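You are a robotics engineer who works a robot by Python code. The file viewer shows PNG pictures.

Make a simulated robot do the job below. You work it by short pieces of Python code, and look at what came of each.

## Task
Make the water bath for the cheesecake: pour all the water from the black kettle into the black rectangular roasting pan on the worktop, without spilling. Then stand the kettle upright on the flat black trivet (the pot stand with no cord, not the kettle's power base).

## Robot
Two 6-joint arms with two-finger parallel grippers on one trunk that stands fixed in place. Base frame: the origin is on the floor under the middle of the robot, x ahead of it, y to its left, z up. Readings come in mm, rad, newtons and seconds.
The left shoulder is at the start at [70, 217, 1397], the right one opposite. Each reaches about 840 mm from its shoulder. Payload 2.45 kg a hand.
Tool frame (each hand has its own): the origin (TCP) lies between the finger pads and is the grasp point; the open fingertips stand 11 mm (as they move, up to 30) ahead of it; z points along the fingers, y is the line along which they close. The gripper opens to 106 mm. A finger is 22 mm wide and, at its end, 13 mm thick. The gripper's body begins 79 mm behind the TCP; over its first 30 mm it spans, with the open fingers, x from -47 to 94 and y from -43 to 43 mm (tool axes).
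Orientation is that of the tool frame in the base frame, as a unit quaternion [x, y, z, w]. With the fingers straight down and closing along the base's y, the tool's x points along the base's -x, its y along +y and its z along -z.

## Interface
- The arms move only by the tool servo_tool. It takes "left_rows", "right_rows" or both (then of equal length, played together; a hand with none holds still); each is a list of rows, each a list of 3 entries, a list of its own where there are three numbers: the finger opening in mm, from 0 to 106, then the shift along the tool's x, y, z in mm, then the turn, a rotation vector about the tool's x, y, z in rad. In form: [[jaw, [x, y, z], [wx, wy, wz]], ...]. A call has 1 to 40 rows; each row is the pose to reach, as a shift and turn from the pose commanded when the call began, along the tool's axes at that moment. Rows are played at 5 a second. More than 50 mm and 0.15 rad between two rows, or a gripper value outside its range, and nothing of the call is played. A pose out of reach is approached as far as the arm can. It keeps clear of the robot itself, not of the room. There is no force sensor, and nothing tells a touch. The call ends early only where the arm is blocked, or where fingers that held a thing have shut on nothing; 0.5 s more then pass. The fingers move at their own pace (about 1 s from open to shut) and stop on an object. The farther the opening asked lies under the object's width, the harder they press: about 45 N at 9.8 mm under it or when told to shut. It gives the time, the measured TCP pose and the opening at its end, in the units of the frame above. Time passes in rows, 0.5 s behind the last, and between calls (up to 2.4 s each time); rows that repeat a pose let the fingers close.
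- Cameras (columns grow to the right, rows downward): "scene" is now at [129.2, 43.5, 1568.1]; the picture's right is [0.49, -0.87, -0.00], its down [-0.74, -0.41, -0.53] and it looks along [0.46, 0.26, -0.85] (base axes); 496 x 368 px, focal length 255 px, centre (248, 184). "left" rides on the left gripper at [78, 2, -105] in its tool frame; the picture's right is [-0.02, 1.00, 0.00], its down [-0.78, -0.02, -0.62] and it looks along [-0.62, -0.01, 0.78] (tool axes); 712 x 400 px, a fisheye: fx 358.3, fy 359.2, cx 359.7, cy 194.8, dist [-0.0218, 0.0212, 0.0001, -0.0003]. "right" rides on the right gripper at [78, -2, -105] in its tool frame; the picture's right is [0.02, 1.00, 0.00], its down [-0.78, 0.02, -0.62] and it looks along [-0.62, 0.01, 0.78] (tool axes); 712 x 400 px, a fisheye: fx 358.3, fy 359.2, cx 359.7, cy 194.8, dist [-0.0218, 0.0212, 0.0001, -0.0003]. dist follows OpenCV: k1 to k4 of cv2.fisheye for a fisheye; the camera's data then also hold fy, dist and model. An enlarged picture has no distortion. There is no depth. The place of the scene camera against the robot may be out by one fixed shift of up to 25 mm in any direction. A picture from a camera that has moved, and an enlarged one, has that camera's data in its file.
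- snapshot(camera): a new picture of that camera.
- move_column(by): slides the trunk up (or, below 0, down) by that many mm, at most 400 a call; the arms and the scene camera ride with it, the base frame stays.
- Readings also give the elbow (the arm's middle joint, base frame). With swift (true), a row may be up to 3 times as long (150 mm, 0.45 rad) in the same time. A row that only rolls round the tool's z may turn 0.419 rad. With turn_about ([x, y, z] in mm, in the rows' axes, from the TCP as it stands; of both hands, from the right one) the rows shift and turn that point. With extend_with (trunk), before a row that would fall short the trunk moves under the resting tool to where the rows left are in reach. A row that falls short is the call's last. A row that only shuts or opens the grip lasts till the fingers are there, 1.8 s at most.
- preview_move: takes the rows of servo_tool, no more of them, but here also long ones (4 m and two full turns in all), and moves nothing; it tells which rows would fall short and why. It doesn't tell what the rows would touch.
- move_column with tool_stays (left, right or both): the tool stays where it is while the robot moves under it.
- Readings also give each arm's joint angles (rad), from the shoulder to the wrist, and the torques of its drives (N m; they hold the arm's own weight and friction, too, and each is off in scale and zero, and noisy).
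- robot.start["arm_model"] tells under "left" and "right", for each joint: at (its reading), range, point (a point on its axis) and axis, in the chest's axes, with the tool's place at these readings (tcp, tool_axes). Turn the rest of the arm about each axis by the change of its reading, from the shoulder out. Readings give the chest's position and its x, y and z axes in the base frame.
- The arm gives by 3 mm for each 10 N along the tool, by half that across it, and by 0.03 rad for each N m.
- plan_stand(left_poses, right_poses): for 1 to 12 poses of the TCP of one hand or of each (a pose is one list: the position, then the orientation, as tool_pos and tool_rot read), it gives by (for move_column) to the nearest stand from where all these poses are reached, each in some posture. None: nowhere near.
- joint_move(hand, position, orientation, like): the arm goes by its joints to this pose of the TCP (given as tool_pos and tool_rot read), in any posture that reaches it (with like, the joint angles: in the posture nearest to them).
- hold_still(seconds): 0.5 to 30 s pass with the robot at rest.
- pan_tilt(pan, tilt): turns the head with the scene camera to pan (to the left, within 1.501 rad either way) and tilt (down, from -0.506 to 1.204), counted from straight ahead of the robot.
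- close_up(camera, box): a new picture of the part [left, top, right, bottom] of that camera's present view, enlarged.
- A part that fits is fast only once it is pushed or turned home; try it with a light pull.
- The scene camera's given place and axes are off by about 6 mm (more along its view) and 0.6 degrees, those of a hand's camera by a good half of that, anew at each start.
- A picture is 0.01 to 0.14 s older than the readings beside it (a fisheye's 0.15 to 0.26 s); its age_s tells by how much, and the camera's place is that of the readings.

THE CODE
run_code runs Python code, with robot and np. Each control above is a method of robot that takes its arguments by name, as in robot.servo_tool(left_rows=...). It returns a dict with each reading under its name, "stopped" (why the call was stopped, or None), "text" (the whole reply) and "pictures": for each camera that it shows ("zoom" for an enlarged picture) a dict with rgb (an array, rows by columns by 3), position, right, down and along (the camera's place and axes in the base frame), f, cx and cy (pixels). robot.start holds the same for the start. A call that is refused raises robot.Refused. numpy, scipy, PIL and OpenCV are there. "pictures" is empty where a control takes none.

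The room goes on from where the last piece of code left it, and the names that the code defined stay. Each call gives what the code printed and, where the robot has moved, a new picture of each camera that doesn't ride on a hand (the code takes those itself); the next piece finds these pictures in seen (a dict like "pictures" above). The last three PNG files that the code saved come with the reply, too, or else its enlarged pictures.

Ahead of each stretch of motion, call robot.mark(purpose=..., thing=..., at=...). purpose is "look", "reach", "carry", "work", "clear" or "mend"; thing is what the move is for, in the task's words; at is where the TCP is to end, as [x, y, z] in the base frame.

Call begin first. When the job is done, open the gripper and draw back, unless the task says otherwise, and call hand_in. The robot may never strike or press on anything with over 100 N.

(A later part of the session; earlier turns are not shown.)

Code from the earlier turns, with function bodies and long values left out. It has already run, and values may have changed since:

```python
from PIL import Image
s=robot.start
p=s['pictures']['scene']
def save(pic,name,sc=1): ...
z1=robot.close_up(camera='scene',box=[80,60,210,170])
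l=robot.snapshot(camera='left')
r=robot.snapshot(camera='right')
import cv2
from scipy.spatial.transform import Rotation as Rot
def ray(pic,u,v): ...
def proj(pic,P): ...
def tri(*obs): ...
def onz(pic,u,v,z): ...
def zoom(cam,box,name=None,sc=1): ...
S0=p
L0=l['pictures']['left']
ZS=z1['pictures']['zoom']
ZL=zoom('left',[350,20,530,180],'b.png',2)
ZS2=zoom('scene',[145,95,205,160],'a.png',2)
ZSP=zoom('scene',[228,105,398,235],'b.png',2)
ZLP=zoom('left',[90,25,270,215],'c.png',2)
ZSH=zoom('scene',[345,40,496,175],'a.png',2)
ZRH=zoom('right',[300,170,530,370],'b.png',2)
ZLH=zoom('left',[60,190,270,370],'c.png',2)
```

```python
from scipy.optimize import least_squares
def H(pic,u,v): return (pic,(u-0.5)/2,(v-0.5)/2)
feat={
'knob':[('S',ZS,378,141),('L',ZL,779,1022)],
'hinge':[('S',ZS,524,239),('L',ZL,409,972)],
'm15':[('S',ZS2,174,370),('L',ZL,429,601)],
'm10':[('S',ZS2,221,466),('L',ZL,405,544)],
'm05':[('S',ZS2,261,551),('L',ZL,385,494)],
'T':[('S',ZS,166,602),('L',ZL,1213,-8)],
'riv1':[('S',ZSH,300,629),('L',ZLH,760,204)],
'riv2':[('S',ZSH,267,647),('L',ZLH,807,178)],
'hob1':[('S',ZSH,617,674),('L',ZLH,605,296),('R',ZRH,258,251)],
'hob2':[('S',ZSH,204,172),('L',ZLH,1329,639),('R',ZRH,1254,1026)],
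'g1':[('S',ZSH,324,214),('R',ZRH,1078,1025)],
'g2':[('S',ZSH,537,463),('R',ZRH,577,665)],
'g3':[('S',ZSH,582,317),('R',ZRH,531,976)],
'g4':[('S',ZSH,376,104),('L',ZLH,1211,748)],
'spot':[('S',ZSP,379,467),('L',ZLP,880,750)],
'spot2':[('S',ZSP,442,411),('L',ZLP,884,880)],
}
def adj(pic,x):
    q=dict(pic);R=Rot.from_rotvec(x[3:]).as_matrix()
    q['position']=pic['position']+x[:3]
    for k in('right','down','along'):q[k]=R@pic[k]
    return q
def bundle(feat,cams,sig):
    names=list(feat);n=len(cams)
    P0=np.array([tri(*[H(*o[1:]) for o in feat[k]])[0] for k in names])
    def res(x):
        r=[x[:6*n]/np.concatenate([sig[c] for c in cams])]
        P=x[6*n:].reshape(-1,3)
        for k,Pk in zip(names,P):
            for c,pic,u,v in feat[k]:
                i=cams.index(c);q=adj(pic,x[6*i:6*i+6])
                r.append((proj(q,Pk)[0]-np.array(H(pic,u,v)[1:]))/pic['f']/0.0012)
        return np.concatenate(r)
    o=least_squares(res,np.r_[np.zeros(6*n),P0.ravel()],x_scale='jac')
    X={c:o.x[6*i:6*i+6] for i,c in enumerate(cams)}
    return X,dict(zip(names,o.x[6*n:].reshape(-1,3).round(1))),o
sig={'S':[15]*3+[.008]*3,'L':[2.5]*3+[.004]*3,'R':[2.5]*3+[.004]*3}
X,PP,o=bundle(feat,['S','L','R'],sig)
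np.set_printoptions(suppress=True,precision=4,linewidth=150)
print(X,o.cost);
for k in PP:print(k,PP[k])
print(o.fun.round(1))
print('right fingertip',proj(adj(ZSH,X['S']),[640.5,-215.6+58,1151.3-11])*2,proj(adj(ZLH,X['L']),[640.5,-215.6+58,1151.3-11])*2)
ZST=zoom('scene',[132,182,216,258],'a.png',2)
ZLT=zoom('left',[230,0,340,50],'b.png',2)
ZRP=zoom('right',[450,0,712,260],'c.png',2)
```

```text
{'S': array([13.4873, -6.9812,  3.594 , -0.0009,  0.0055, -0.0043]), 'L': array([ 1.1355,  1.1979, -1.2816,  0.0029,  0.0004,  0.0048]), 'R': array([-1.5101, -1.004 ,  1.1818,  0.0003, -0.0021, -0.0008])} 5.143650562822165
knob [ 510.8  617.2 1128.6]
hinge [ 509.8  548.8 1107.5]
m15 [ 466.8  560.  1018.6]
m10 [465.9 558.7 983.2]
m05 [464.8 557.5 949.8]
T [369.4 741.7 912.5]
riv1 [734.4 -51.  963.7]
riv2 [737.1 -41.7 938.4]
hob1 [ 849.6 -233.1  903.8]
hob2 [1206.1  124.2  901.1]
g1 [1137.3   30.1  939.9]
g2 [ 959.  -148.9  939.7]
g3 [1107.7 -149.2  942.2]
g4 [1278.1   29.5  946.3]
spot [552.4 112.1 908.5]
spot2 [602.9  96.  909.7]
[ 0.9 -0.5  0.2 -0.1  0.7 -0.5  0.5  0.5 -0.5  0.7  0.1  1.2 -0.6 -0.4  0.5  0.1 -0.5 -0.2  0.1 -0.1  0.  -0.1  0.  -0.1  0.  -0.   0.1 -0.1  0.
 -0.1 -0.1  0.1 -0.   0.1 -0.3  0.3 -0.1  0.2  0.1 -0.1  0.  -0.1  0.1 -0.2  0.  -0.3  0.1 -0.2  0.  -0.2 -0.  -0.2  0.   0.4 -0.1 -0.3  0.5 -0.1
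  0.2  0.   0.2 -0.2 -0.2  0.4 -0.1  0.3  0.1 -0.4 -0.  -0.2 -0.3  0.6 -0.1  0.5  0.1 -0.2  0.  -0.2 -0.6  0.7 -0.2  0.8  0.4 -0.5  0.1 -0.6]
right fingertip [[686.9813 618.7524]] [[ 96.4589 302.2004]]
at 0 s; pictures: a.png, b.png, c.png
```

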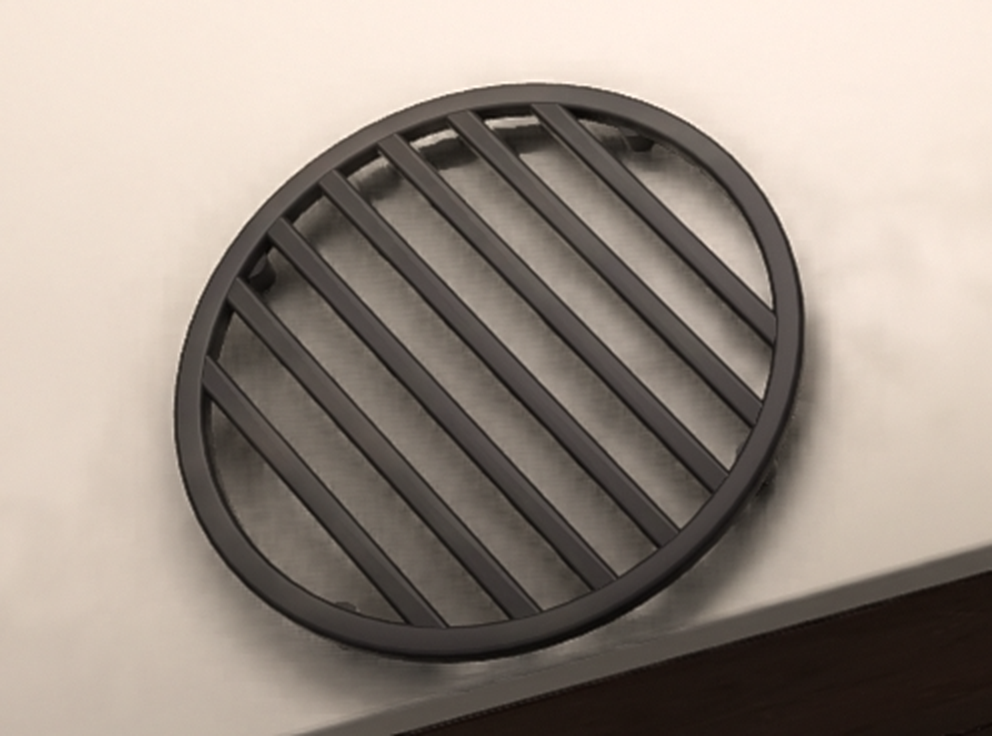

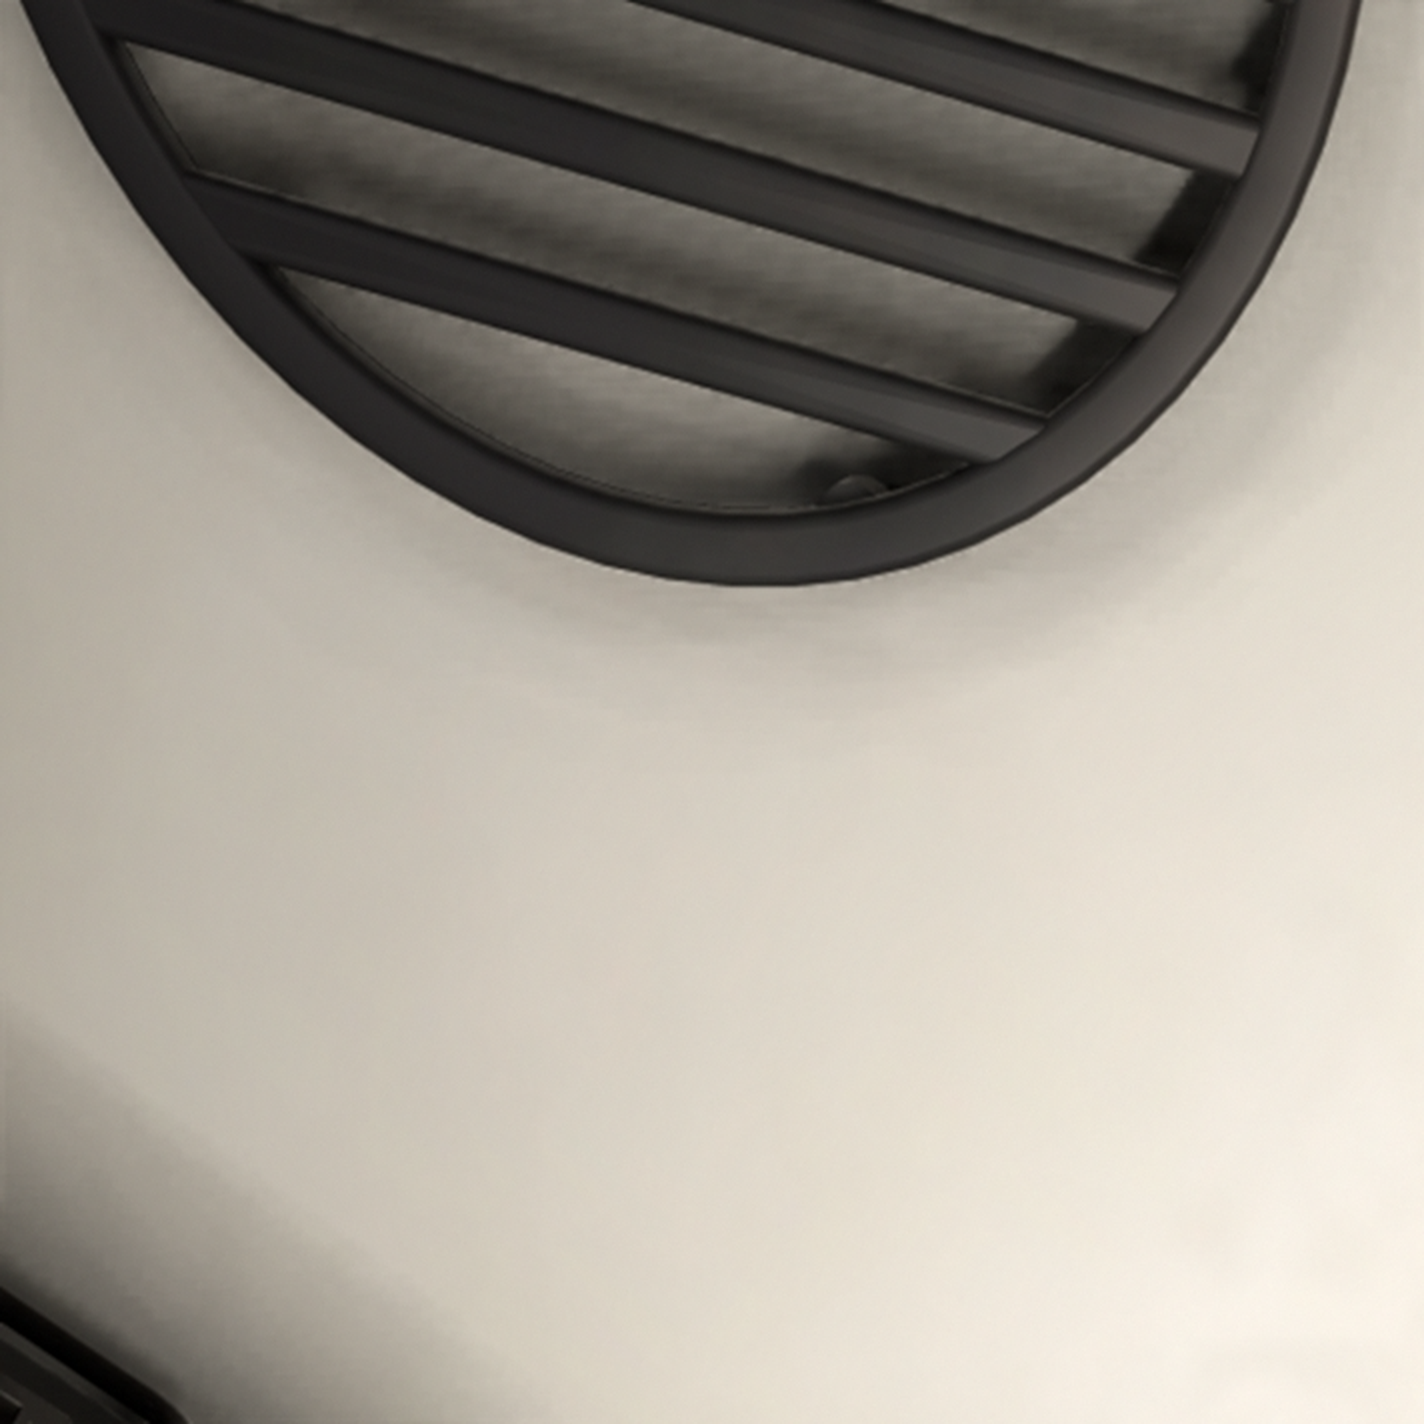

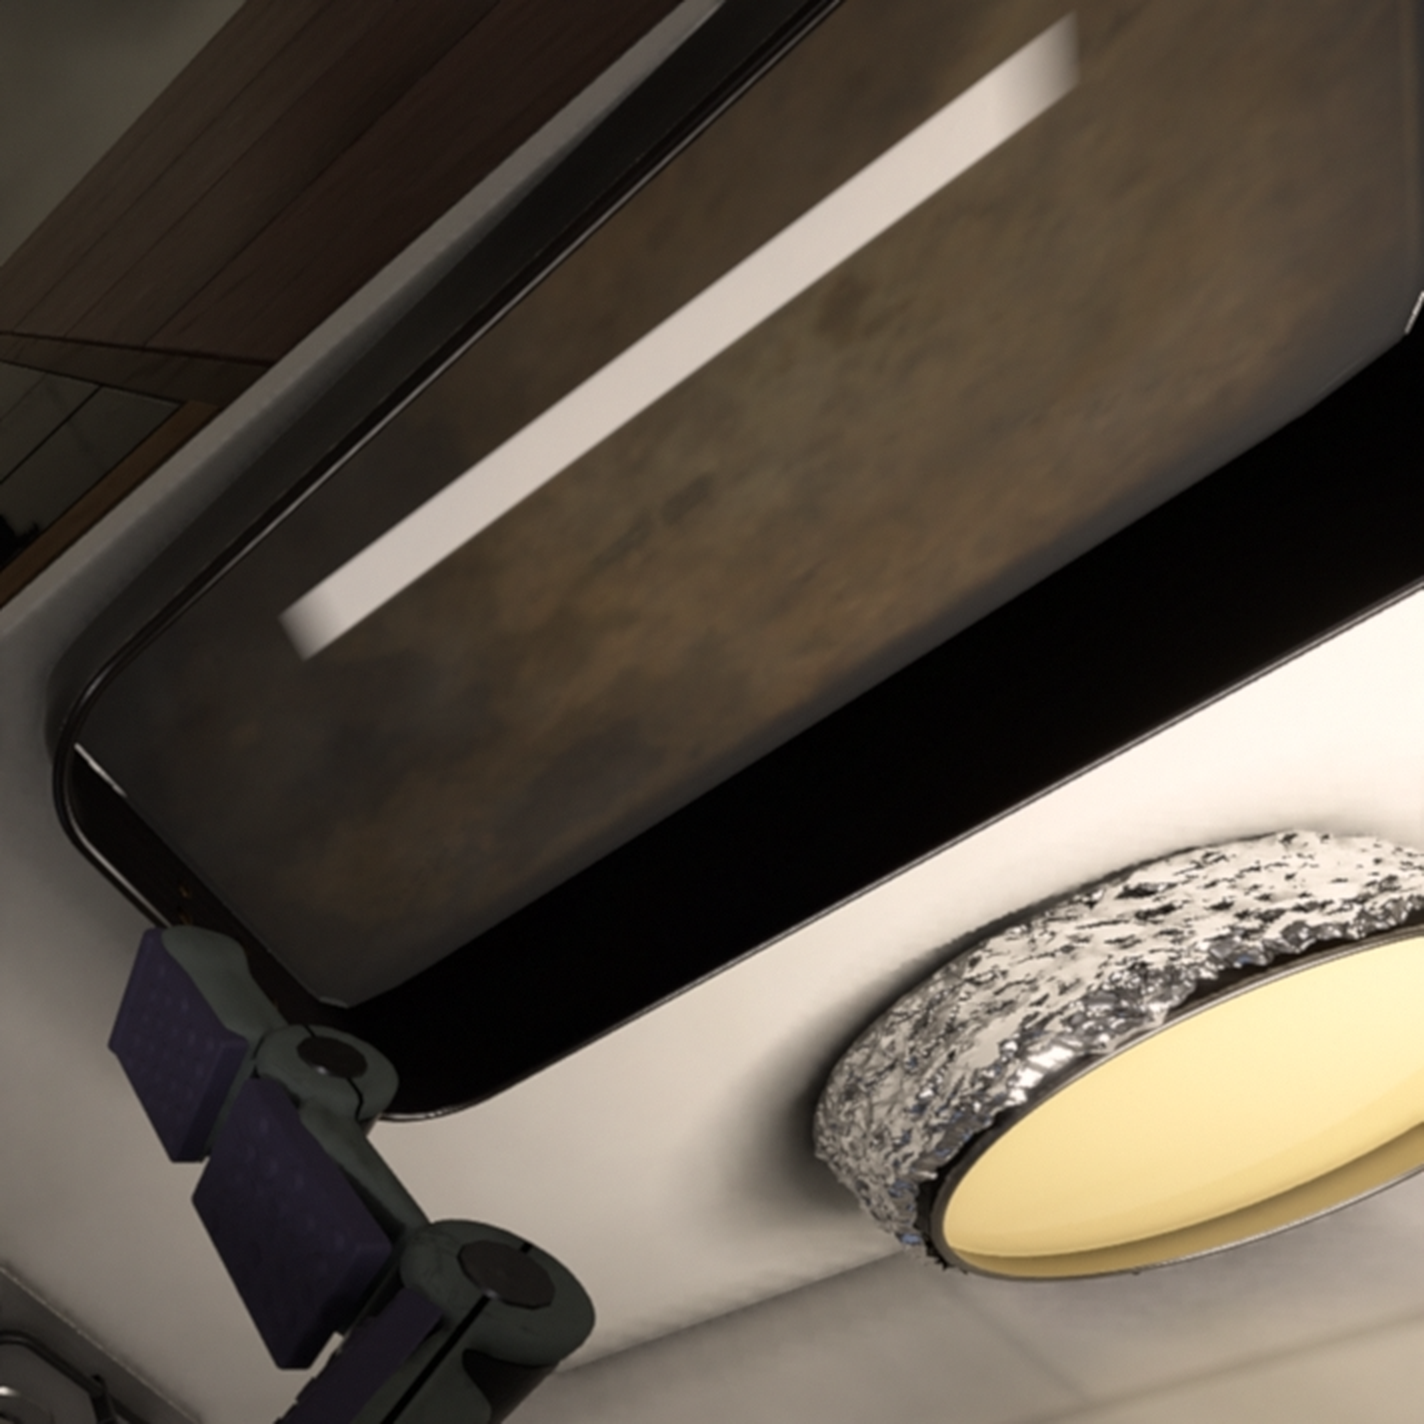

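```python
feat['spot'].append(('R',ZRP,840,308)); feat['spot2'].append(('R',ZRP,688,499))
feat['t1']=[('S',ZST,544,104),('L',ZLT,1018,445)]
feat['t2']=[('S',ZST,459,112),('L',ZLT,1161,311)]
feat['t3']=[('S',ZST,386,138),('L',ZLT,1250,153)]
feat['t4']=[('S',ZST,776,331),('L',ZLT,207,213)]
X,PP,o=bundle(feat,['S','L','R'],sig)
print(X,o.cost)
for k in PP:print(k,PP[k])
def A(c,pic): return adj(pic,X[c])
def Z(c,pic,u,v,z): return onz(A(c,pic),(u-.5)/2,(v-.5)/2,z)
def circ(P):
    P=np.array(P)[:,:2];a=np.c_[2*P,np.ones(len(P))];x=np.linalg.lstsq(a,(P**2).sum(1),rcond=None)[0]
    r=np.sqrt(x[2]+x[0]**2+x[1]**2);return x[:2].round(1),round(r,1),(np.linalg.norm(P-x[:2],axis=1)-r).round(1)
print('trivet',circ([Z('S',ZST,u,v,920) for u,v in[(175,410),(540,83),(802,315),(440,654),(300,170),(720,140),(700,535),(240,580)]]))
print('pan rim',[Z('S',ZSP,u,v,980) for u,v in[(130,226),(590,90),(700,110),(900,355),(870,450),(340,652),(210,600),(80,325)]])
print('pan rim L',[Z('L',ZLP,u,v,980) for u,v in[(1320,910),(1185,1110),(600,1285),(380,1185),(305,1040),(497,400),(690,355),(1280,745)]])
print('kettle foot',circ([Z('S',ZS2,u,v,904) for u,v in[(40,615),(110,665),(210,681),(320,665),(420,610),(480,540),(500,490)]]))
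print('kettle foot L',circ([Z('L',ZL,u,v,904) for u,v in[(294,600),(320,500),(400,395),(500,328),(620,304),(720,322)]]))
print('band L',circ([Z('L',ZL,u,v,1045) for u,v in[(372,860),(395,750),(470,635),(600,545),(740,517),(860,540),(940,595)]]))
print('band S',circ([Z('S',ZS,u,v,1045) for u,v in[(316,378),(360,405),(420,413),(500,395),(570,355),(607,305)]]))
print('edge',Z('S',ZST,280,735,900),Z('S',ZST,990,545,900),Z('S',ZSP,990,485,900))
print('wall',[onz(A('S',S0),u/3,v/3,900) for u,v in[(150,335),(550,260),(1000,180)]])
print('lever',[Z('S',ZS2,u,v,z) for z in(920,935) for u,v in[(590,263),(548,224),(455,305)]])
print('cake',circ([onz(A('S',S0),u/3,v/3,970) for u,v in[(638,265),(730,205),(820,262),(730,322),(665,305),(795,300)]]))
print('scale',[onz(A('S',S0),u/3,v/3,915) for u,v in[(155,495),(318,460),(312,333),(165,362)]])
print('spout',tri(H(A('S',ZS),236,163),H(A('L',ZL),1180,870)))
print('handle top bend',tri(H(A('S',ZS),668,290),H(A('L',ZL),165,1000)))
print('handle low bend',tri(H(A('S',ZS),733,490),H(A('L',ZL),140,805)))
print('handle top root',tri(H(A('S',ZS),545,255),H(A('L',ZL),410,990)))
print('hinge far',tri(H(A('S',ZS),558,198),H(A('L',ZL),428,1095)))
```

```text
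{'S': array([ 12.2487, -12.1311,   1.5429,   0.0032,   0.0037,  -0.0017]), 'L': array([ 1.0583,  1.8577, -2.9169,  0.0046, -0.0011,  0.0063]), 'R': array([-1.3985, -1.5208,  2.874 ,  0.0008,  0.0011, -0.0029])} 9.947772609927743
knob [ 511.9  619.4 1126.2]
hinge [ 511.3  550.8 1104.3]
m15 [ 468.2  562.3 1014.7]
m10 [467.4 561.  979.1]
m05 [466.3 559.9 945.5]
T [370.  744.5 909.2]
riv1 [739.6 -52.9 957.2]
riv2 [742.2 -43.3 931.8]
hob1 [ 854.1 -234.5  898.2]
hob2 [1211.7  125.6  897.6]
g1 [1140.2   30.1  937.8]
g2 [ 961.1 -149.6  937.6]
g3 [1112. -150.  939.]
g4 [1286.2   29.8  941.7]
spot [556.6 110.8 900.1]
spot2 [607.1  95.  902.3]
t1 [369.9 398.  912.3]
t2 [354.6 419.3 912.2]
t3 [336.8 433.  912.4]
t4 [341.2 292.1 912.6]
trivet (array([295.1, 357.8]), np.float64(88.7), array([-0.1, -0.6,  0.5,  0.5, -0.7,  1.2, -1.8,  0.9]))
pan rim [array([581.6, 278.5, 980. ]), array([795.4,  98.5, 980. ]), array([810.2,  39.1, 980. ]), array([693.9, -99.4, 980. ]), array([ 630.5, -100.2,  980. ]), array([412.1,  78.2, 980. ]), array([406.8, 140.2, 980. ]), array([512., 269., 980.])]
pan rim L [array([582.7, 288.3, 980. ]), array([664.6, 220.4, 980. ]), array([745. , -36.2, 980. ]), array([693.8, -97.5, 980. ]), array([628.6, -89.6, 980. ]), array([416. ,  86.5, 980. ]), array([405.1, 146.9, 980. ]), array([523.2, 287.9, 980. ])]
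kettle foot (array([505.9, 611. ]), np.float64(73.8), array([ 0. ,  0.1, -0.5,  0.5, -0. , -0.3,  0.1]))
kettle foot L (array([510.4, 618.6]), np.float64(76.0), array([-0.2,  0.4, -0.3,  0.1, -0.1,  0.1]))
band L (array([510.6, 618. ]), np.float64(68.4), array([ 0.1, -0.1,  0. ,  0.2, -0.2,  0. ,  0. ]))
band S (array([510.7, 617.5]), np.float64(69.8), array([-0.6,  0.6,  0.8, -0.8, -0.4,  0.5]))
edge [180.9 346.9 900. ] [319.9 206.5 900. ] [ 705.7 -179.7  900. ]
wall [array([ 422.5, 1047.6,  900. ]), array([782.9, 692.8, 900. ]), array([1249.7,  219.5,  900. ])]
lever [array([622.7, 568.2, 920. ]), array([630.3, 590.5, 920. ]), array([587.3, 594.2, 920. ]), array([611.5, 555.8, 935. ]), array([619. , 577.6, 935. ]), array([577. , 581.2, 935. ])]
cake (array([820.8, 434. ]), np.float64(109.0), array([ 0.5, -0.7,  1.7,  0.8, -0.3, -2. ]))
scale [array([254.6, 814.3, 915. ]), array([373.1, 697.2, 915. ]), array([515.1, 851.9, 915. ]), array([393.6, 969.8, 915. ])]
spout (array([ 495.8,  702.8, 1096.1]), [0.1, 0.1])
handle top bend (array([ 532. ,  502.7, 1079.9]), [2.3, 2.3])
handle low bend (array([534.8, 501.4, 961.4]), [1.8, 1.8])
handle top root (array([ 521.8,  554. , 1088.7]), [1.6, 1.6])
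hinge far (array([ 539.7,  557.1, 1102.9]), [0.5, 0.5])
at 0 s; pictures: none, as the robot has not moved
```

```python
def toolframe(st,h): return np.array(st[h+'_tool_pos'],float),Rot.from_quat(st[h+'_tool_rot']).as_matrix()
def ontoolx(pic,st,h,u,v,x):
    p0,R=toolframe(st,h);o,d=ray(pic,(u-.5)/2,(v-.5)/2);o=R.T@(o-p0);d=R.T@d
    return (o+d*(x-o[0])/d[0]).round(1)
for n,u,v,x in[('tip near',1140,8,11),('tip far',1062,245,-11),('base far',1190,478,-11),('base near',1297,235,11),('mid tip near',1345,312,11),('mid tip far',1231,555,-11),('mid base far',1405,897,-11)]:
    print(n,ontoolx(ZRH,s,'right',u,v,x))
for n,u,v,x in[('tip near',1197,32,11),('tip far',1262,225,-11),('base far',1160,415,-11),('base near',1072,215,11),('mid tip near',1030,287,11),('mid tip far',1123,483,-11),('mid base far',975,780,-11),('mid base near',828,585,11),('prox tip near',750,658,11),('prox base near',1015,985,11),('j1',882,243,11),('j2',565,632,11),('knuckle out',772,285,11),('knuckle2 out',405,715,11)]:
    print('L',n,ontoolx(ZLH,s,'left',u,v,x))
ZG=zoom('left',[0,195,70,290],'a.png',1)
ZLh=zoom('left',[358,78,425,148],'b.png',2)
im=np.asarray(ZL['rgb']).astype(float)/255
Image.fromarray((np.clip(im*3,0,1)**0.6*255).astype(np.uint8)).save('c.png')
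```

```text
tip near [11.  53.7  3.5]
tip far [-11.   54.7   5.6]
base far [-11.   55.8 -18.5]
base near [ 11.   54.6 -20.8]
mid tip near [ 11.   54.5 -27.5]
mid tip far [-11.   56.  -25.2]
mid base far [-11.   56.4 -48.9]
L tip near [ 11.  -53.5   8. ]
L tip far [-11.  -52.7   6.8]
L base far [-11.  -54.  -19.2]
L base near [ 11.  -54.4 -18.8]
L mid tip near [ 11.  -54.2 -27.2]
L mid tip far [-11.  -54.4 -26.8]
L mid base far [-11.  -54.9 -52.9]
L mid base near [ 11.  -55.  -53.2]
L prox tip near [ 11.  -56.8 -58.1]
L prox base near [ 11.  -34.4 -75.5]
L j1 [ 11.  -67.7 -21.9]
L j2 [ 11.  -68.5 -56.2]
L knuckle out [ 11.  -73.5 -26.5]
L knuckle2 out [ 11.  -73.7 -61.4]
at 0 s; pictures: a.png, b.png, c.png
```

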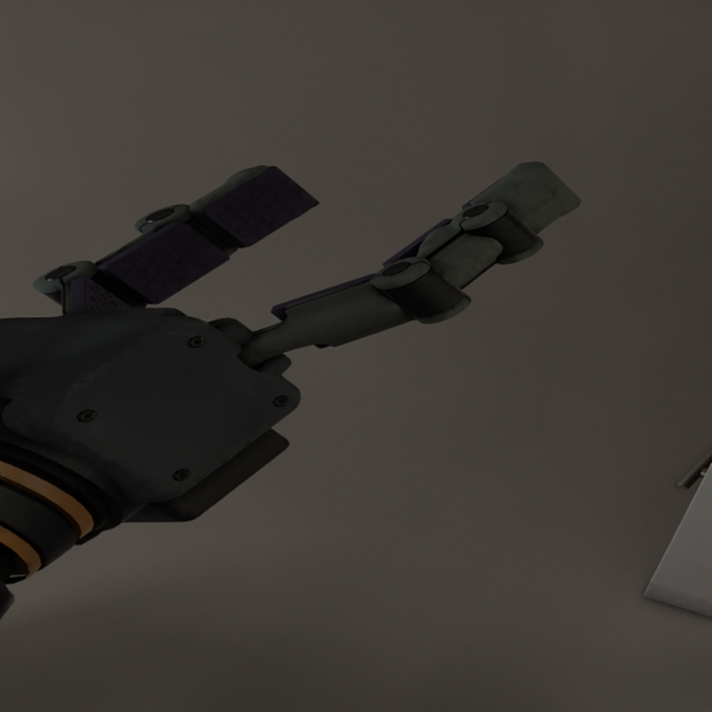

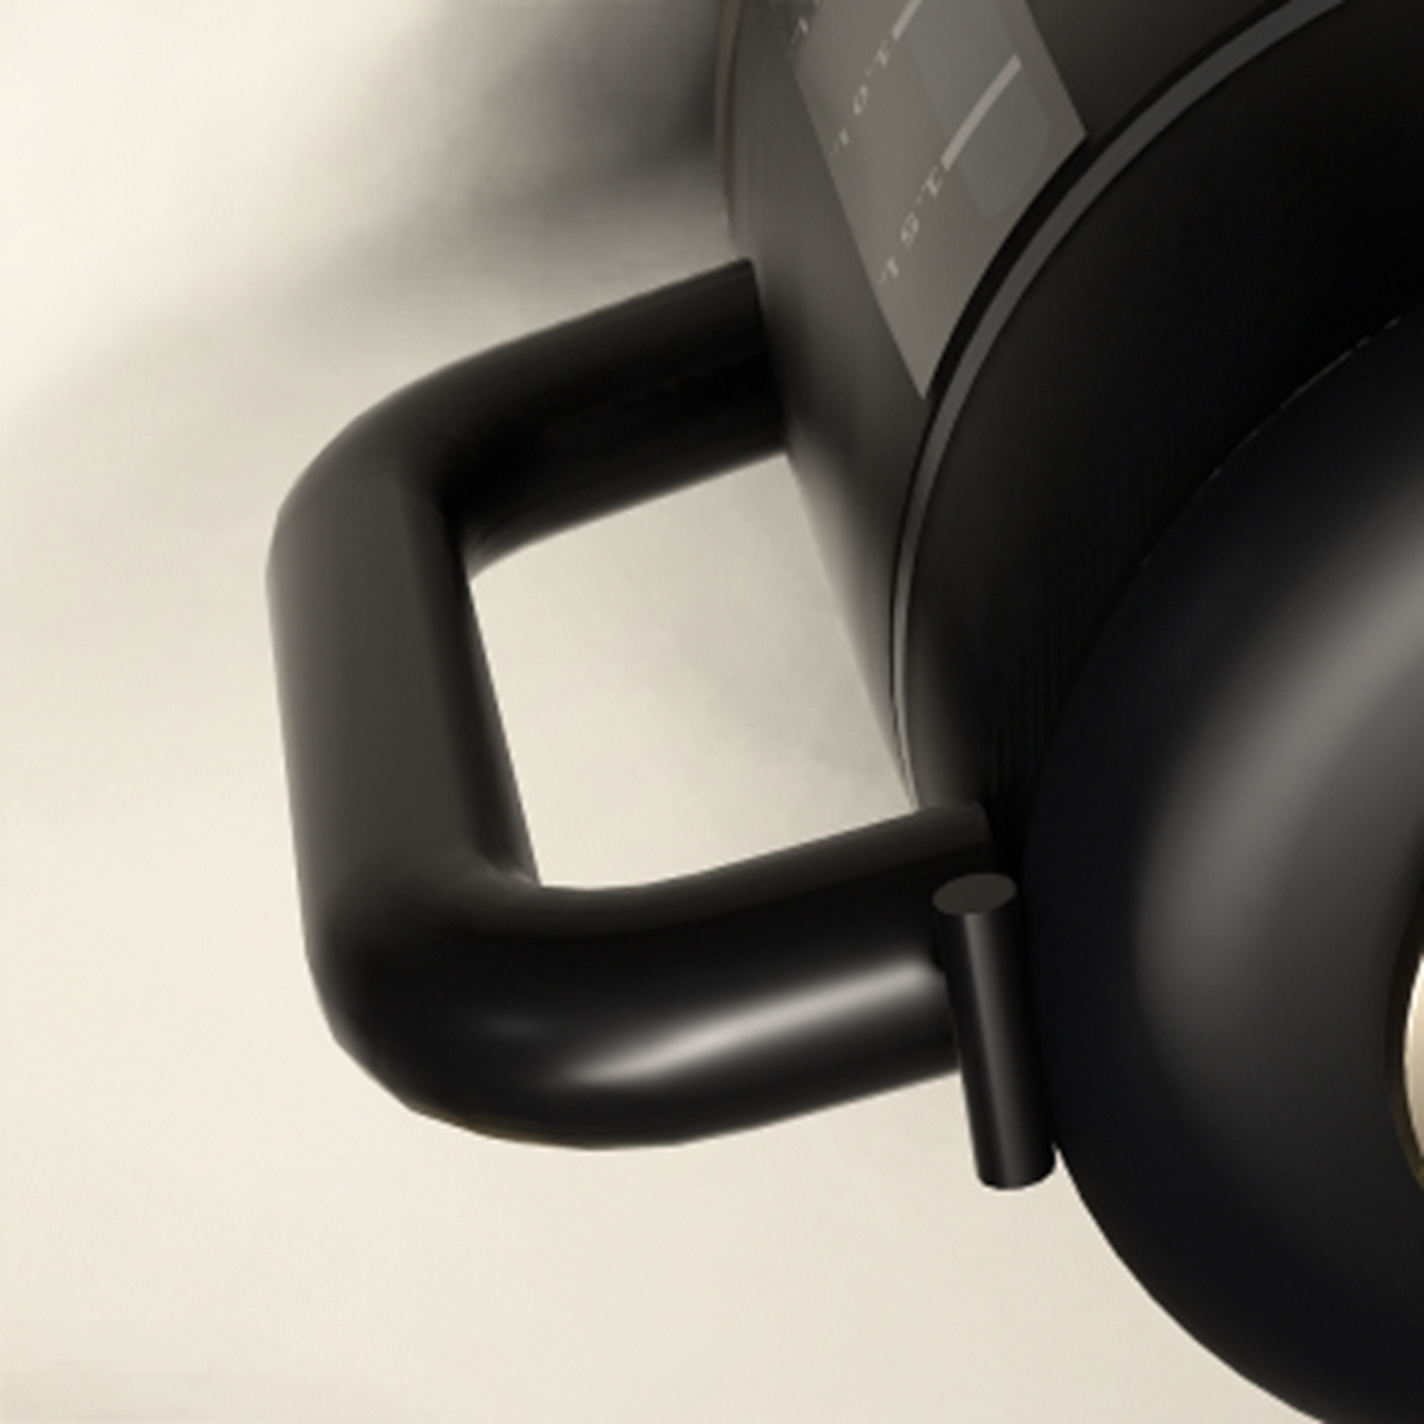

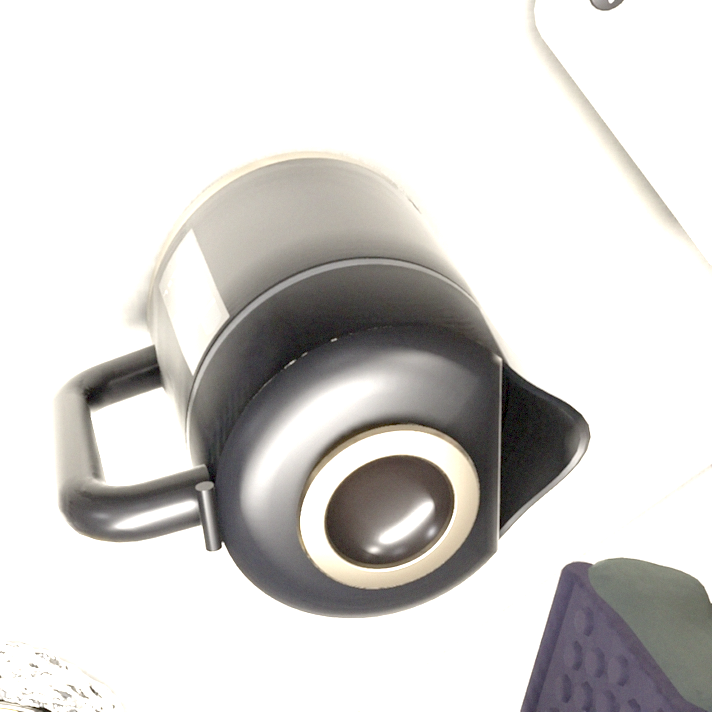

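```python
for uv in[(295,637),(1075,48)]:
    print(tri(H(A('S',ZSP),243,505),H(A('R',ZRP),*uv)))
for z in(1350,1400,1450):
    print(z,[ (lambda P:round((P[0]+P[1]),0))(onz(A('L',L0),u,v,z)) for u,v in[(710,153),(620,222),(500,295),(400,342),(290,380)]])
KC=np.array([510.8,618.2,897.]);az=np.radians(101)
ef=np.array([np.cos(az),np.sin(az),0]);el=np.array([-np.sin(az),np.cos(az),0]);ez=np.array([0,0,1.])
def ortho(pic,gam=0.5):
    rr,hh=np.meshgrid(np.arange(-110,170,.33),np.arange(260,-10,-.33))
    P=KC+(-rr.reshape(-1,1))*ef+hh.reshape(-1,1)*ez
    uv=proj(pic,P).reshape(*rr.shape,2).astype(np.float32)
    im=cv2.remap(np.asarray(pic['rgb']).astype(np.uint8),uv[...,0],uv[...,1],cv2.INTER_CUBIC)
    im=((im/255.)**gam*255).astype(np.uint8).copy()
    for r_ in range(-100,170,20):
        x=int((r_+110)/.33);cv2.line(im,(x,0),(x,2000),(255,0,0),1);cv2.putText(im,str(r_),(x+2,12),0,.4,(0,0,255))
    for h in range(0,260,20):
        y=int((260-h)/.33);cv2.line(im,(0,y),(2000,y),(255,0,0),1);cv2.putText(im,str(h),(2,y-2),0,.4,(0,0,255))
    return im
Image.fromarray(ortho(A('S',ZS))).save('a.png');Image.fromarray(ortho(A('L',ZL))).save('b.png')
Image.fromarray(((np.asarray(L0['rgb'])/255.)**.45*255).astype(np.uint8)).resize((1424,800)).save('c.png')
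```

```text
(array([786.6, 272.1, 371.8]), [2.0, 2.0])
(array([503.5, 162.9, 879.7]), [9.3, 9.3])
1350 [np.float64(1192.0), np.float64(1186.0), np.float64(1176.0), np.float64(1165.0), np.float64(1142.0)]
1400 [np.float64(1080.0), np.float64(1075.0), np.float64(1068.0), np.float64(1060.0), np.float64(1043.0)]
1450 [np.float64(968.0), np.float64(964.0), np.float64(960.0), np.float64(955.0), np.float64(944.0)]
at 0 s; pictures: a.png, b.png, c.png
```

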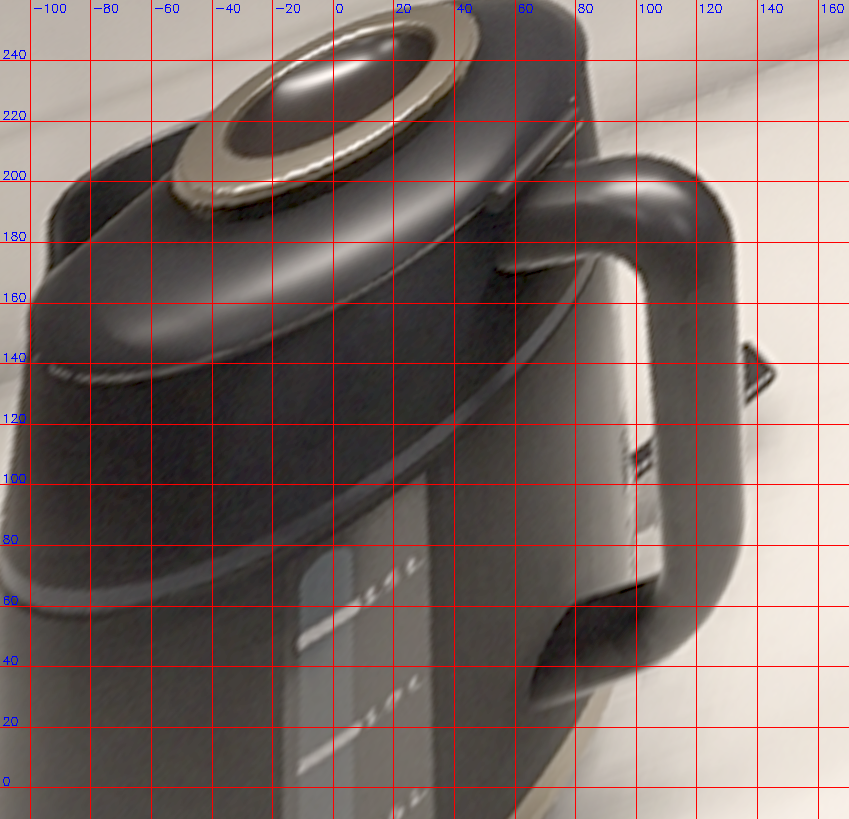

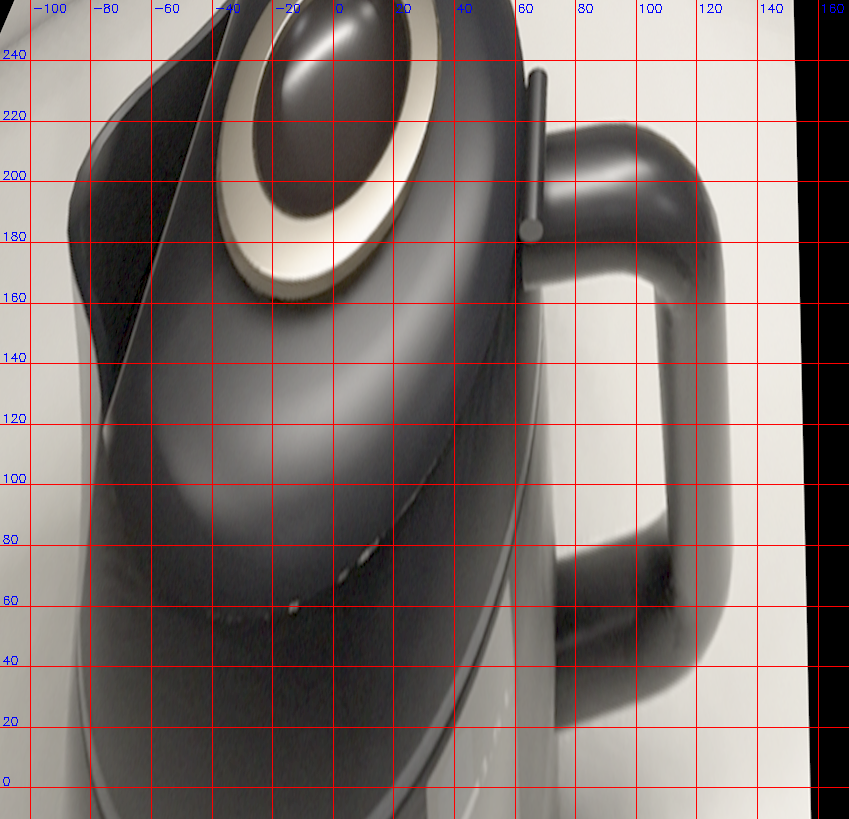

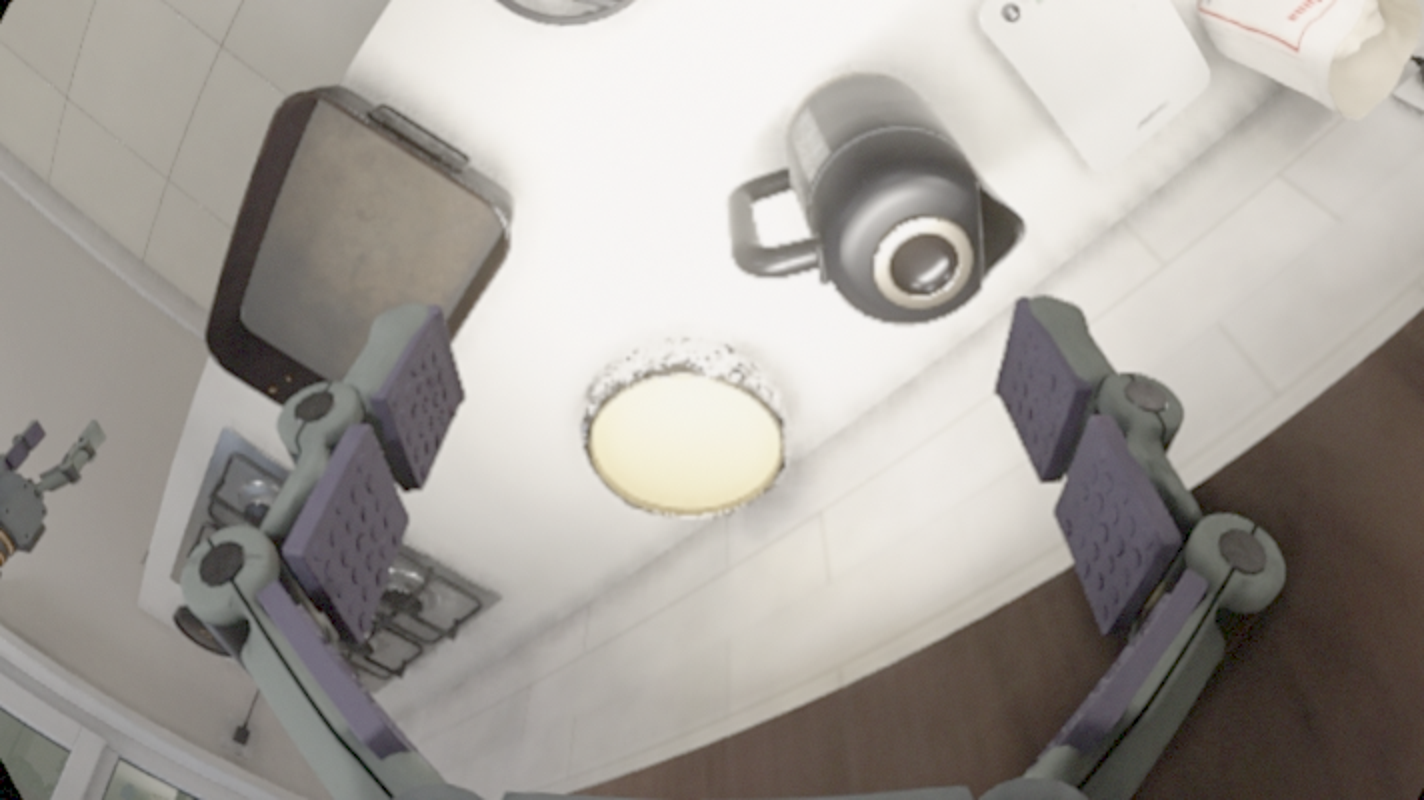

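```python
AM=s['arm_model']['left']
q_at=np.array(AM['at']);QR=np.array(AM['range']);JP=np.array(AM['point']);JA=np.array(AM['axis'])
CH=np.array(s['chest position']);CR=np.array(s['chest axes']).T
def fk(q,dz=0,full=False):
    R=np.eye(3);t=np.zeros(3);pts=[];axs=[]
    for i in range(7):
        pts.append(R@JP[i]+t);axs.append(R@JA[i])
        if i==2:continue
        Ri=Rot.from_rotvec(JA[i]/np.linalg.norm(JA[i])*(q[i]-q_at[i])).as_matrix()
        t=t+R@(JP[i]-Ri@JP[i]);R=R@Ri
    c=CH+[0,0,dz]
    P=CR@(R@np.array(AM['tcp'])+t)+c;RR=CR@R@np.array(AM['tool_axes']).T
    if full:return P,RR,np.array(pts)@CR.T+c,np.array(axs)@CR.T
    return P,RR
print(fk(q_at))
idx=[0,1,3,4,5,6]
def ik(P,R,q0,dz=0):
    def f(x):
        q=np.zeros(7);q[idx]=x;p,r=fk(q,dz)
        return np.r_[p-P,200*Rot.from_matrix(r@R.T).as_rotvec()]
    o=least_squares(f,np.clip(np.array(q0)[idx],QR[idx,0]+1e-3,QR[idx,1]-1e-3),bounds=(QR[idx,0],QR[idx,1]),max_nfev=40)
    q=np.zeros(7);q[idx]=o.x;return q,np.linalg.norm(o.fun)
# kettle frame: x to spout, z up, origin bottom centre
def KR(azd,tilt=0): return (Rot.from_euler('z',azd,degrees=True)*Rot.from_euler('y',tilt,degrees=True)).as_matrix()
def grasp(alpha,r,h,cam=1):
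    a=np.radians(alpha);z=np.array([np.cos(a),0,-np.sin(a)]);x=cam*np.array([np.sin(a),0,np.cos(a)])
    return np.array([-r,0,h]),np.c_[x,np.cross(z,x),z]
LIP=np.array([86,0,199.])
TR=np.array([298,361,915.])
def tool_from(Pk,Rk,g): return Pk+Rk@g[0],Rk@g[1]
for al,r_,h_,cam in[(70,119,142,1),(70,119,142,-1),(88,119,142,-1)]:
  g=grasp(al,r_,h_,cam)
  for dz in(0,-100):
    print('alpha',al,cam,'dz',dz)
    q=np.array([.6,.5,0,1.2,0,-1.6,1.5*cam])
    best=min([ik(*tool_from(KC,KR(101),g),[.6,.5,0,1.2,0,-1.6,a7],dz) for a7 in(-1.5,1.5)],key=lambda t:t[1]);q=best[0]
    seq=[('grasp',KC,KR(101)),('lift',KC+[0,0,100],KR(101))]
    for t,lz in[(20,1180),(45,1130),(70,1060),(90,1020),(110,1020)]:
        Rk=KR(110,t);seq.append((t,np.array([610,75,lz])-Rk@LIP,Rk))
    seq+= [('tr+',TR+[0,0,70],KR(120)),('tr',TR,KR(120)),('tr100',TR,KR(100)),('tr140',TR,KR(140))]
    for n,Pk,Rk in seq:
        P,R=tool_from(Pk,Rk,g);q,e=ik(P,R,q,dz);print(' ',n,q.round(2),round(e,1),'wrist',fk(q,dz,1)[2][5].round())
```

```text
(array([ 363.4209,  479.5484, 1434.848 ]), array([[-1.    ,  0.0005,  0.002 ],
       [ 0.0005,  1.    ,  0.0007],
       [-0.002 ,  0.0007, -1.    ]]))
alpha 70 1 dz 0
  grasp [ 0.57  0.5   0.    1.2   0.07 -1.8  -1.64] 0.0 wrist [ 548.  429. 1243.]
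  lift [ 0.68  0.55  0.    1.32  0.09 -2.01 -1.7 ] 5.4 wrist [ 547.  430. 1340.]
  20 [ 1.51 -0.4   0.    0.13  0.16 -1.46 -0.83] 72.6 wrist [ 643.  -26. 1406.]
  45 [ 1.61 -0.38  0.    0.03  0.34 -1.36 -0.86] 2.0 wrist [ 645.  -14. 1432.]
  70 [ 1.53 -0.17  0.    0.03  0.8  -1.39 -1.23] 59.0 wrist [ 681.  110. 1380.]
  90 [ 1.37  0.02  0.    0.03  1.27 -1.51 -1.63] 83.4 wrist [ 679.  229. 1281.]
  110 [ 1.21  0.16  0.    0.03  1.69 -1.71 -1.9 ] 85.4 wrist [ 647.  315. 1190.]
  tr+ [ 1.23 -0.03  0.    0.03 -0.31 -2.01 -0.95] 208.1 wrist [ 659.  196. 1201.]
  tr [ 1.12 -0.05  0.    0.03 -0.33 -2.01 -0.9 ] 184.0 wrist [ 632.  184. 1137.]
  tr100 [ 1.05 -0.15  0.    0.03 -0.44 -2.01 -1.09] 221.6 wrist [ 609.  126. 1103.]
  tr140 [ 1.17  0.06  0.    0.03 -0.22 -2.   -0.7 ] 151.3 wrist [ 644.  253. 1163.]
alpha 70 1 dz -100
  grasp [ 0.68  0.55  0.    1.32  0.09 -2.01 -1.7 ] 5.4 wrist [ 547.  430. 1240.]
  lift [ 0.81  0.6   0.    1.36  0.1  -2.01 -1.77] 51.1 wrist [ 538.  441. 1318.]
  20 [ 1.68 -0.4   0.    0.14  0.22 -1.59 -0.79] 75.5 wrist [ 633.  -26. 1401.]
  45 [ 1.69 -0.38  0.    0.19  0.37 -1.55 -0.79] 5.9 wrist [ 634.  -10. 1429.]
  70 [ 1.06 -0.24  0.    1.23  0.62 -1.74 -0.75] 0.0 wrist [ 595.  115. 1373.]
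  90 [ 0.78 -0.01  0.    1.52  1.07 -1.56 -0.77] 0.0 wrist [ 560.  213. 1299.]
  110 [ 0.57  0.25  0.    1.62  1.61 -1.28 -0.93] 0.0 wrist [ 530.  294. 1232.]
  tr+ [ 0.23  1.26  0.    2.47  1.49 -2.01 -0.15] 77.4 wrist [ 320.  277. 1336.]
  tr [ 0.02  1.09  0.    2.46  1.2  -2.01 -0.25] 73.7 wrist [ 326.  276. 1272.]
  tr100 [-0.01  1.11  0.    2.51  1.22 -2.01 -0.54] 66.8 wrist [ 312.  266. 1271.]
  tr140 [ 0.09  1.07  0.    2.29  1.25 -2.01 -0.02] 76.3 wrist [ 365.  311. 1270.]
alpha 70 -1 dz 0
  grasp [ 0.57  0.5   0.    1.2   0.07 -1.8   1.5 ] 0.0 wrist [ 548.  429. 1243.]
  lift [ 0.68  0.55  0.    1.32  0.09 -2.01  1.44] 5.4 wrist [ 547.  430. 1340.]
  20 [ 1.51 -0.4   0.    0.13  0.16 -1.46  2.32] 72.6 wrist [ 643.  -26. 1406.]
  45 [ 1.61 -0.38  0.    0.03  0.34 -1.36  2.28] 2.0 wrist [ 645.  -14. 1432.]
  70 [ 1.53 -0.17  0.    0.03  0.8  -1.39  1.92] 59.0 wrist [ 681.  110. 1380.]
  90 [ 1.36  0.02  0.    0.03  1.27 -1.51  1.52] 83.4 wrist [ 679.  229. 1281.]
  110 [ 1.21  0.16  0.    0.03  1.69 -1.71  1.24] 85.4 wrist [ 647.  315. 1190.]
  tr+ [ 1.23 -0.03  0.    0.03 -0.31 -2.01  2.19] 208.1 wrist [ 659.  196. 1201.]
  tr [ 1.12 -0.05  0.    0.03 -0.33 -2.01  2.24] 184.0 wrist [ 632.  184. 1137.]
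  tr100 [ 1.05 -0.15  0.    0.03 -0.44 -2.01  2.05] 221.6 wrist [ 609.  126. 1103.]
  tr140 [ 1.17  0.06  0.    0.03 -0.22 -2.    2.44] 151.3 wrist [ 644.  253. 1163.]
alpha 70 -1 dz -100
  grasp [ 0.68  0.55  0.    1.32  0.09 -2.01  1.44] 5.4 wrist [ 547.  430. 1240.]
  lift [ 0.81  0.6   0.    1.36  0.1  -2.01  1.38] 51.1 wrist [ 538.  441. 1318.]
  20 [ 1.68 -0.4   0.    0.14  0.22 -1.59  2.35] 75.5 wrist [ 633.  -26. 1401.]
  45 [ 1.69 -0.37  0.    0.19  0.37 -1.55  2.36] 5.9 wrist [ 634.  -10. 1429.]
  70 [ 1.06 -0.24  0.    1.23  0.62 -1.74  2.39] 0.0 wrist [ 595.  115. 1373.]
  90 [ 0.78 -0.01  0.    1.52  1.07 -1.56  2.37] 0.0 wrist [ 560.  213. 1299.]
  110 [ 0.57  0.25  0.    1.62  1.61 -1.28  2.22] 0.0 wrist [ 530.  294. 1232.]
  tr+ [ 0.23  1.26  0.    2.47  1.49 -2.01  2.99] 77.4 wrist [ 320.  277. 1336.]
  tr [ 0.02  1.09  0.    2.46  1.2  -2.01  2.89] 73.6 wrist [ 326.  276. 1272.]
  tr100 [-0.01  1.11  0.    2.51  1.22 -2.01  2.61] 66.8 wrist [ 312.  266. 1271.]
  tr140 [ 0.09  1.03  0.    2.26  1.2  -2.01  3.  ] 78.8 wrist [ 371.  317. 1264.]
alpha 88 -1 dz 0
  grasp [ 0.6   0.63  0.    1.1   0.48 -1.77  1.48] 0.0 wrist [ 535.  494. 1256.]
  lift [ 0.73  0.68  0.    1.21  0.51 -2.    1.5 ] 0.0 wrist [ 535.  494. 1356.]
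  20 [ 1.49 -0.4   0.    0.13  0.27 -1.35  2.3 ] 27.7 wrist [ 643.  -26. 1395.]
  45 [ 1.56 -0.3   0.    0.03  0.63 -1.26  2.09] 28.2 wrist [ 662.   33. 1400.]
  70 [ 1.41 -0.1   0.    0.03  1.19 -1.35  1.62] 67.4 wrist [ 681.  155. 1307.]
  90 [ 1.23  0.04  0.    0.03  1.65 -1.54  1.26] 74.0 wrist [ 657.  239. 1197.]
  110 [ 1.09  0.12  0.    0.03  2.01 -1.76  1.09] 66.5 wrist [ 622.  293. 1123.]
  tr+ [ 1.28  0.12  0.    0.03  0.   -2.01  1.98] 225.9 wrist [ 663.  289. 1230.]
  tr [ 1.16  0.11  0.    0.03  0.01 -1.95  1.99] 207.6 wrist [ 639.  284. 1160.]
  tr100 [ 1.11  0.07  0.    0.03 -0.   -1.98  1.69] 235.0 wrist [ 629.  260. 1132.]
  tr140 [ 1.19  0.18  0.    0.03  0.04 -1.91  2.26] 183.1 wrist [ 642.  327. 1182.]
alpha 88 -1 dz -100
  grasp [ 0.73  0.68  0.    1.21  0.51 -2.    1.5 ] 0.0 wrist [ 535.  494. 1256.]
  lift [ 0.73  0.85  0.    1.4   0.76 -2.01  1.61] 40.0 wrist [ 492.  504. 1338.]
  20 [ 1.66 -0.4   0.    0.15  0.32 -1.48  2.35] 30.6 wrist [ 635.  -25. 1393.]
  45 [ 1.73 -0.3   0.    0.03  0.65 -1.38  2.2 ] 22.1 wrist [ 653.   33. 1402.]
  70 [ 1.6  -0.11  0.    0.03  1.13 -1.44  1.81] 70.8 wrist [ 686.  150. 1326.]
  90 [ 1.42  0.04  0.    0.03  1.58 -1.59  1.46] 89.5 wrist [ 685.  241. 1215.]
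  110 [ 1.28  0.13  0.    0.03  1.97 -1.78  1.26] 90.9 wrist [ 662.  298. 1131.]
  tr+ [ 1.48  0.12  0.    0.03 -0.02 -2.01  1.97] 254.2 wrist [ 684.  294. 1252.]
  tr [ 1.33  0.12  0.    0.03 -0.   -2.01  1.98] 234.5 wrist [ 671.  291. 1163.]
  tr100 [ 1.28  0.08  0.    0.03 -0.01 -2.01  1.67] 267.6 wrist [ 666.  267. 1132.]
  tr140 [ 1.37  0.19  0.    0.03  0.01 -2.01  2.26] 205.1 wrist [ 669.  334. 1187.]
at 0 s; pictures: none, as the robot has not moved
```

```python
import time
def ikf(P,R,q0,dz=0,n=30):
    q=np.array(q0,float);lo=QR[:,0].copy();hi=QR[:,1].copy();lo[3]=0.3
    lo[[0,1,4,5,6]]-=1.0;hi[[0,1,3,4,5,6]]+=1.0
    for it in range(n):
        p,r,pts,axs=fk(q,dz,1)
        e=np.r_[P-p,200*Rot.from_matrix(R@r.T).as_rotvec()]
        if np.linalg.norm(e)<.05:break
        J=np.r_[np.cross(axs,p-pts).T,200*axs.T][:,idx]
        d=np.linalg.solve(J.T@J+100*np.eye(6),J.T@e);d*=min(1,.5/abs(d).max())
        q[idx]+=d;q=np.clip(q,lo,hi)
    return q,np.linalg.norm(e)
def marg(q,e):
    if e>2:return -9
    m=np.minimum(q-QR[:,0],QR[:,1]-q);m[3]=min(m[3],q[3]-.45);return m[idx[:-1]].min()
def solve(P,R,dz):
    c=[ikf(P,R,[.4,.2,0,1.6,a5,-1.5,a7],dz,25) for a5,a7 in[(0,-1.5),(0,1.5)]]
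    return max(c,key=lambda t:marg(*t))
t0=time.time()
for al,r_,h_,cam in[(0,104,189,1),(20,104,189,1),(45,115,150,1),(60,119,142,1),(70,119,142,1)]:
  g=grasp(al,r_,h_,cam)
  for dz in(60,0,-100):
    print(al,dz,'trivet',[(a,round(float(min(marg(*solve(*tool_from(TR+[0,0,h],KR(a),g),dz)) for h in(0,70))),2)) for a in(-60,-20,20,50,80,110,150)])
print(time.time()-t0)
```

```text
0 60 trivet [(-60, -9.0), (-20, -9.0), (20, -0.38), (50, -9.0), (80, -0.97), (110, -0.14), (150, -0.63)]
0 0 trivet [(-60, -9.0), (-20, -9.0), (20, -0.61), (50, -9.0), (80, -9.0), (110, -0.26), (150, -0.62)]
0 -100 trivet [(-60, -9.0), (-20, -9.0), (20, -9.0), (50, -9.0), (80, -9.0), (110, -0.51), (150, -0.58)]
20 60 trivet [(-60, -9.0), (-20, -9.0), (20, -9.0), (50, -9.0), (80, -9.0), (110, -0.26), (150, -0.62)]
20 0 trivet [(-60, -9.0), (-20, -9.0), (20, -9.0), (50, -9.0), (80, -9.0), (110, -0.41), (150, -0.65)]
20 -100 trivet [(-60, -9.0), (-20, -9.0), (20, -9.0), (50, -9.0), (80, -9.0), (110, -0.64), (150, -0.65)]
45 60 trivet [(-60, -9.0), (-20, -9.0), (20, -9.0), (50, -9.0), (80, -9.0), (110, -0.24), (150, -0.54)]
45 0 trivet [(-60, -9.0), (-20, -9.0), (20, -9.0), (50, -9.0), (80, -9.0), (110, -0.38), (150, -0.66)]
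45 -100 trivet [(-60, -9.0), (-20, -9.0), (20, -9.0), (50, -9.0), (80, -9.0), (110, -0.52), (150, -0.77)]
60 60 trivet [(-60, -9.0), (-20, -9.0), (20, -9.0), (50, -9.0), (80, -9.0), (110, -0.11), (150, -0.48)]
60 0 trivet [(-60, -9.0), (-20, -9.0), (20, -9.0), (50, -9.0), (80, -9.0), (110, -0.21), (150, -0.63)]
60 -100 trivet [(-60, -9.0), (-20, -9.0), (20, -9.0), (50, -9.0), (80, -9.0), (110, -0.28), (150, -0.83)]
70 60 trivet [(-60, -9.0), (-20, -9.0), (20, -9.0), (50, -0.29), (80, -9.0), (110, -0.15), (150, -0.43)]
70 0 trivet [(-60, -9.0), (-20, -9.0), (20, -9.0), (50, -0.43), (80, -9.0), (110, -0.27), (150, -0.59)]
70 -100 trivet [(-60, -9.0), (-20, -9.0), (20, -9.0), (50, -0.91), (80, -9.0), (110, -0.46), (150, -0.84)]
1.7457325458526611
at 0 s; pictures: none, as the robot has not moved
```

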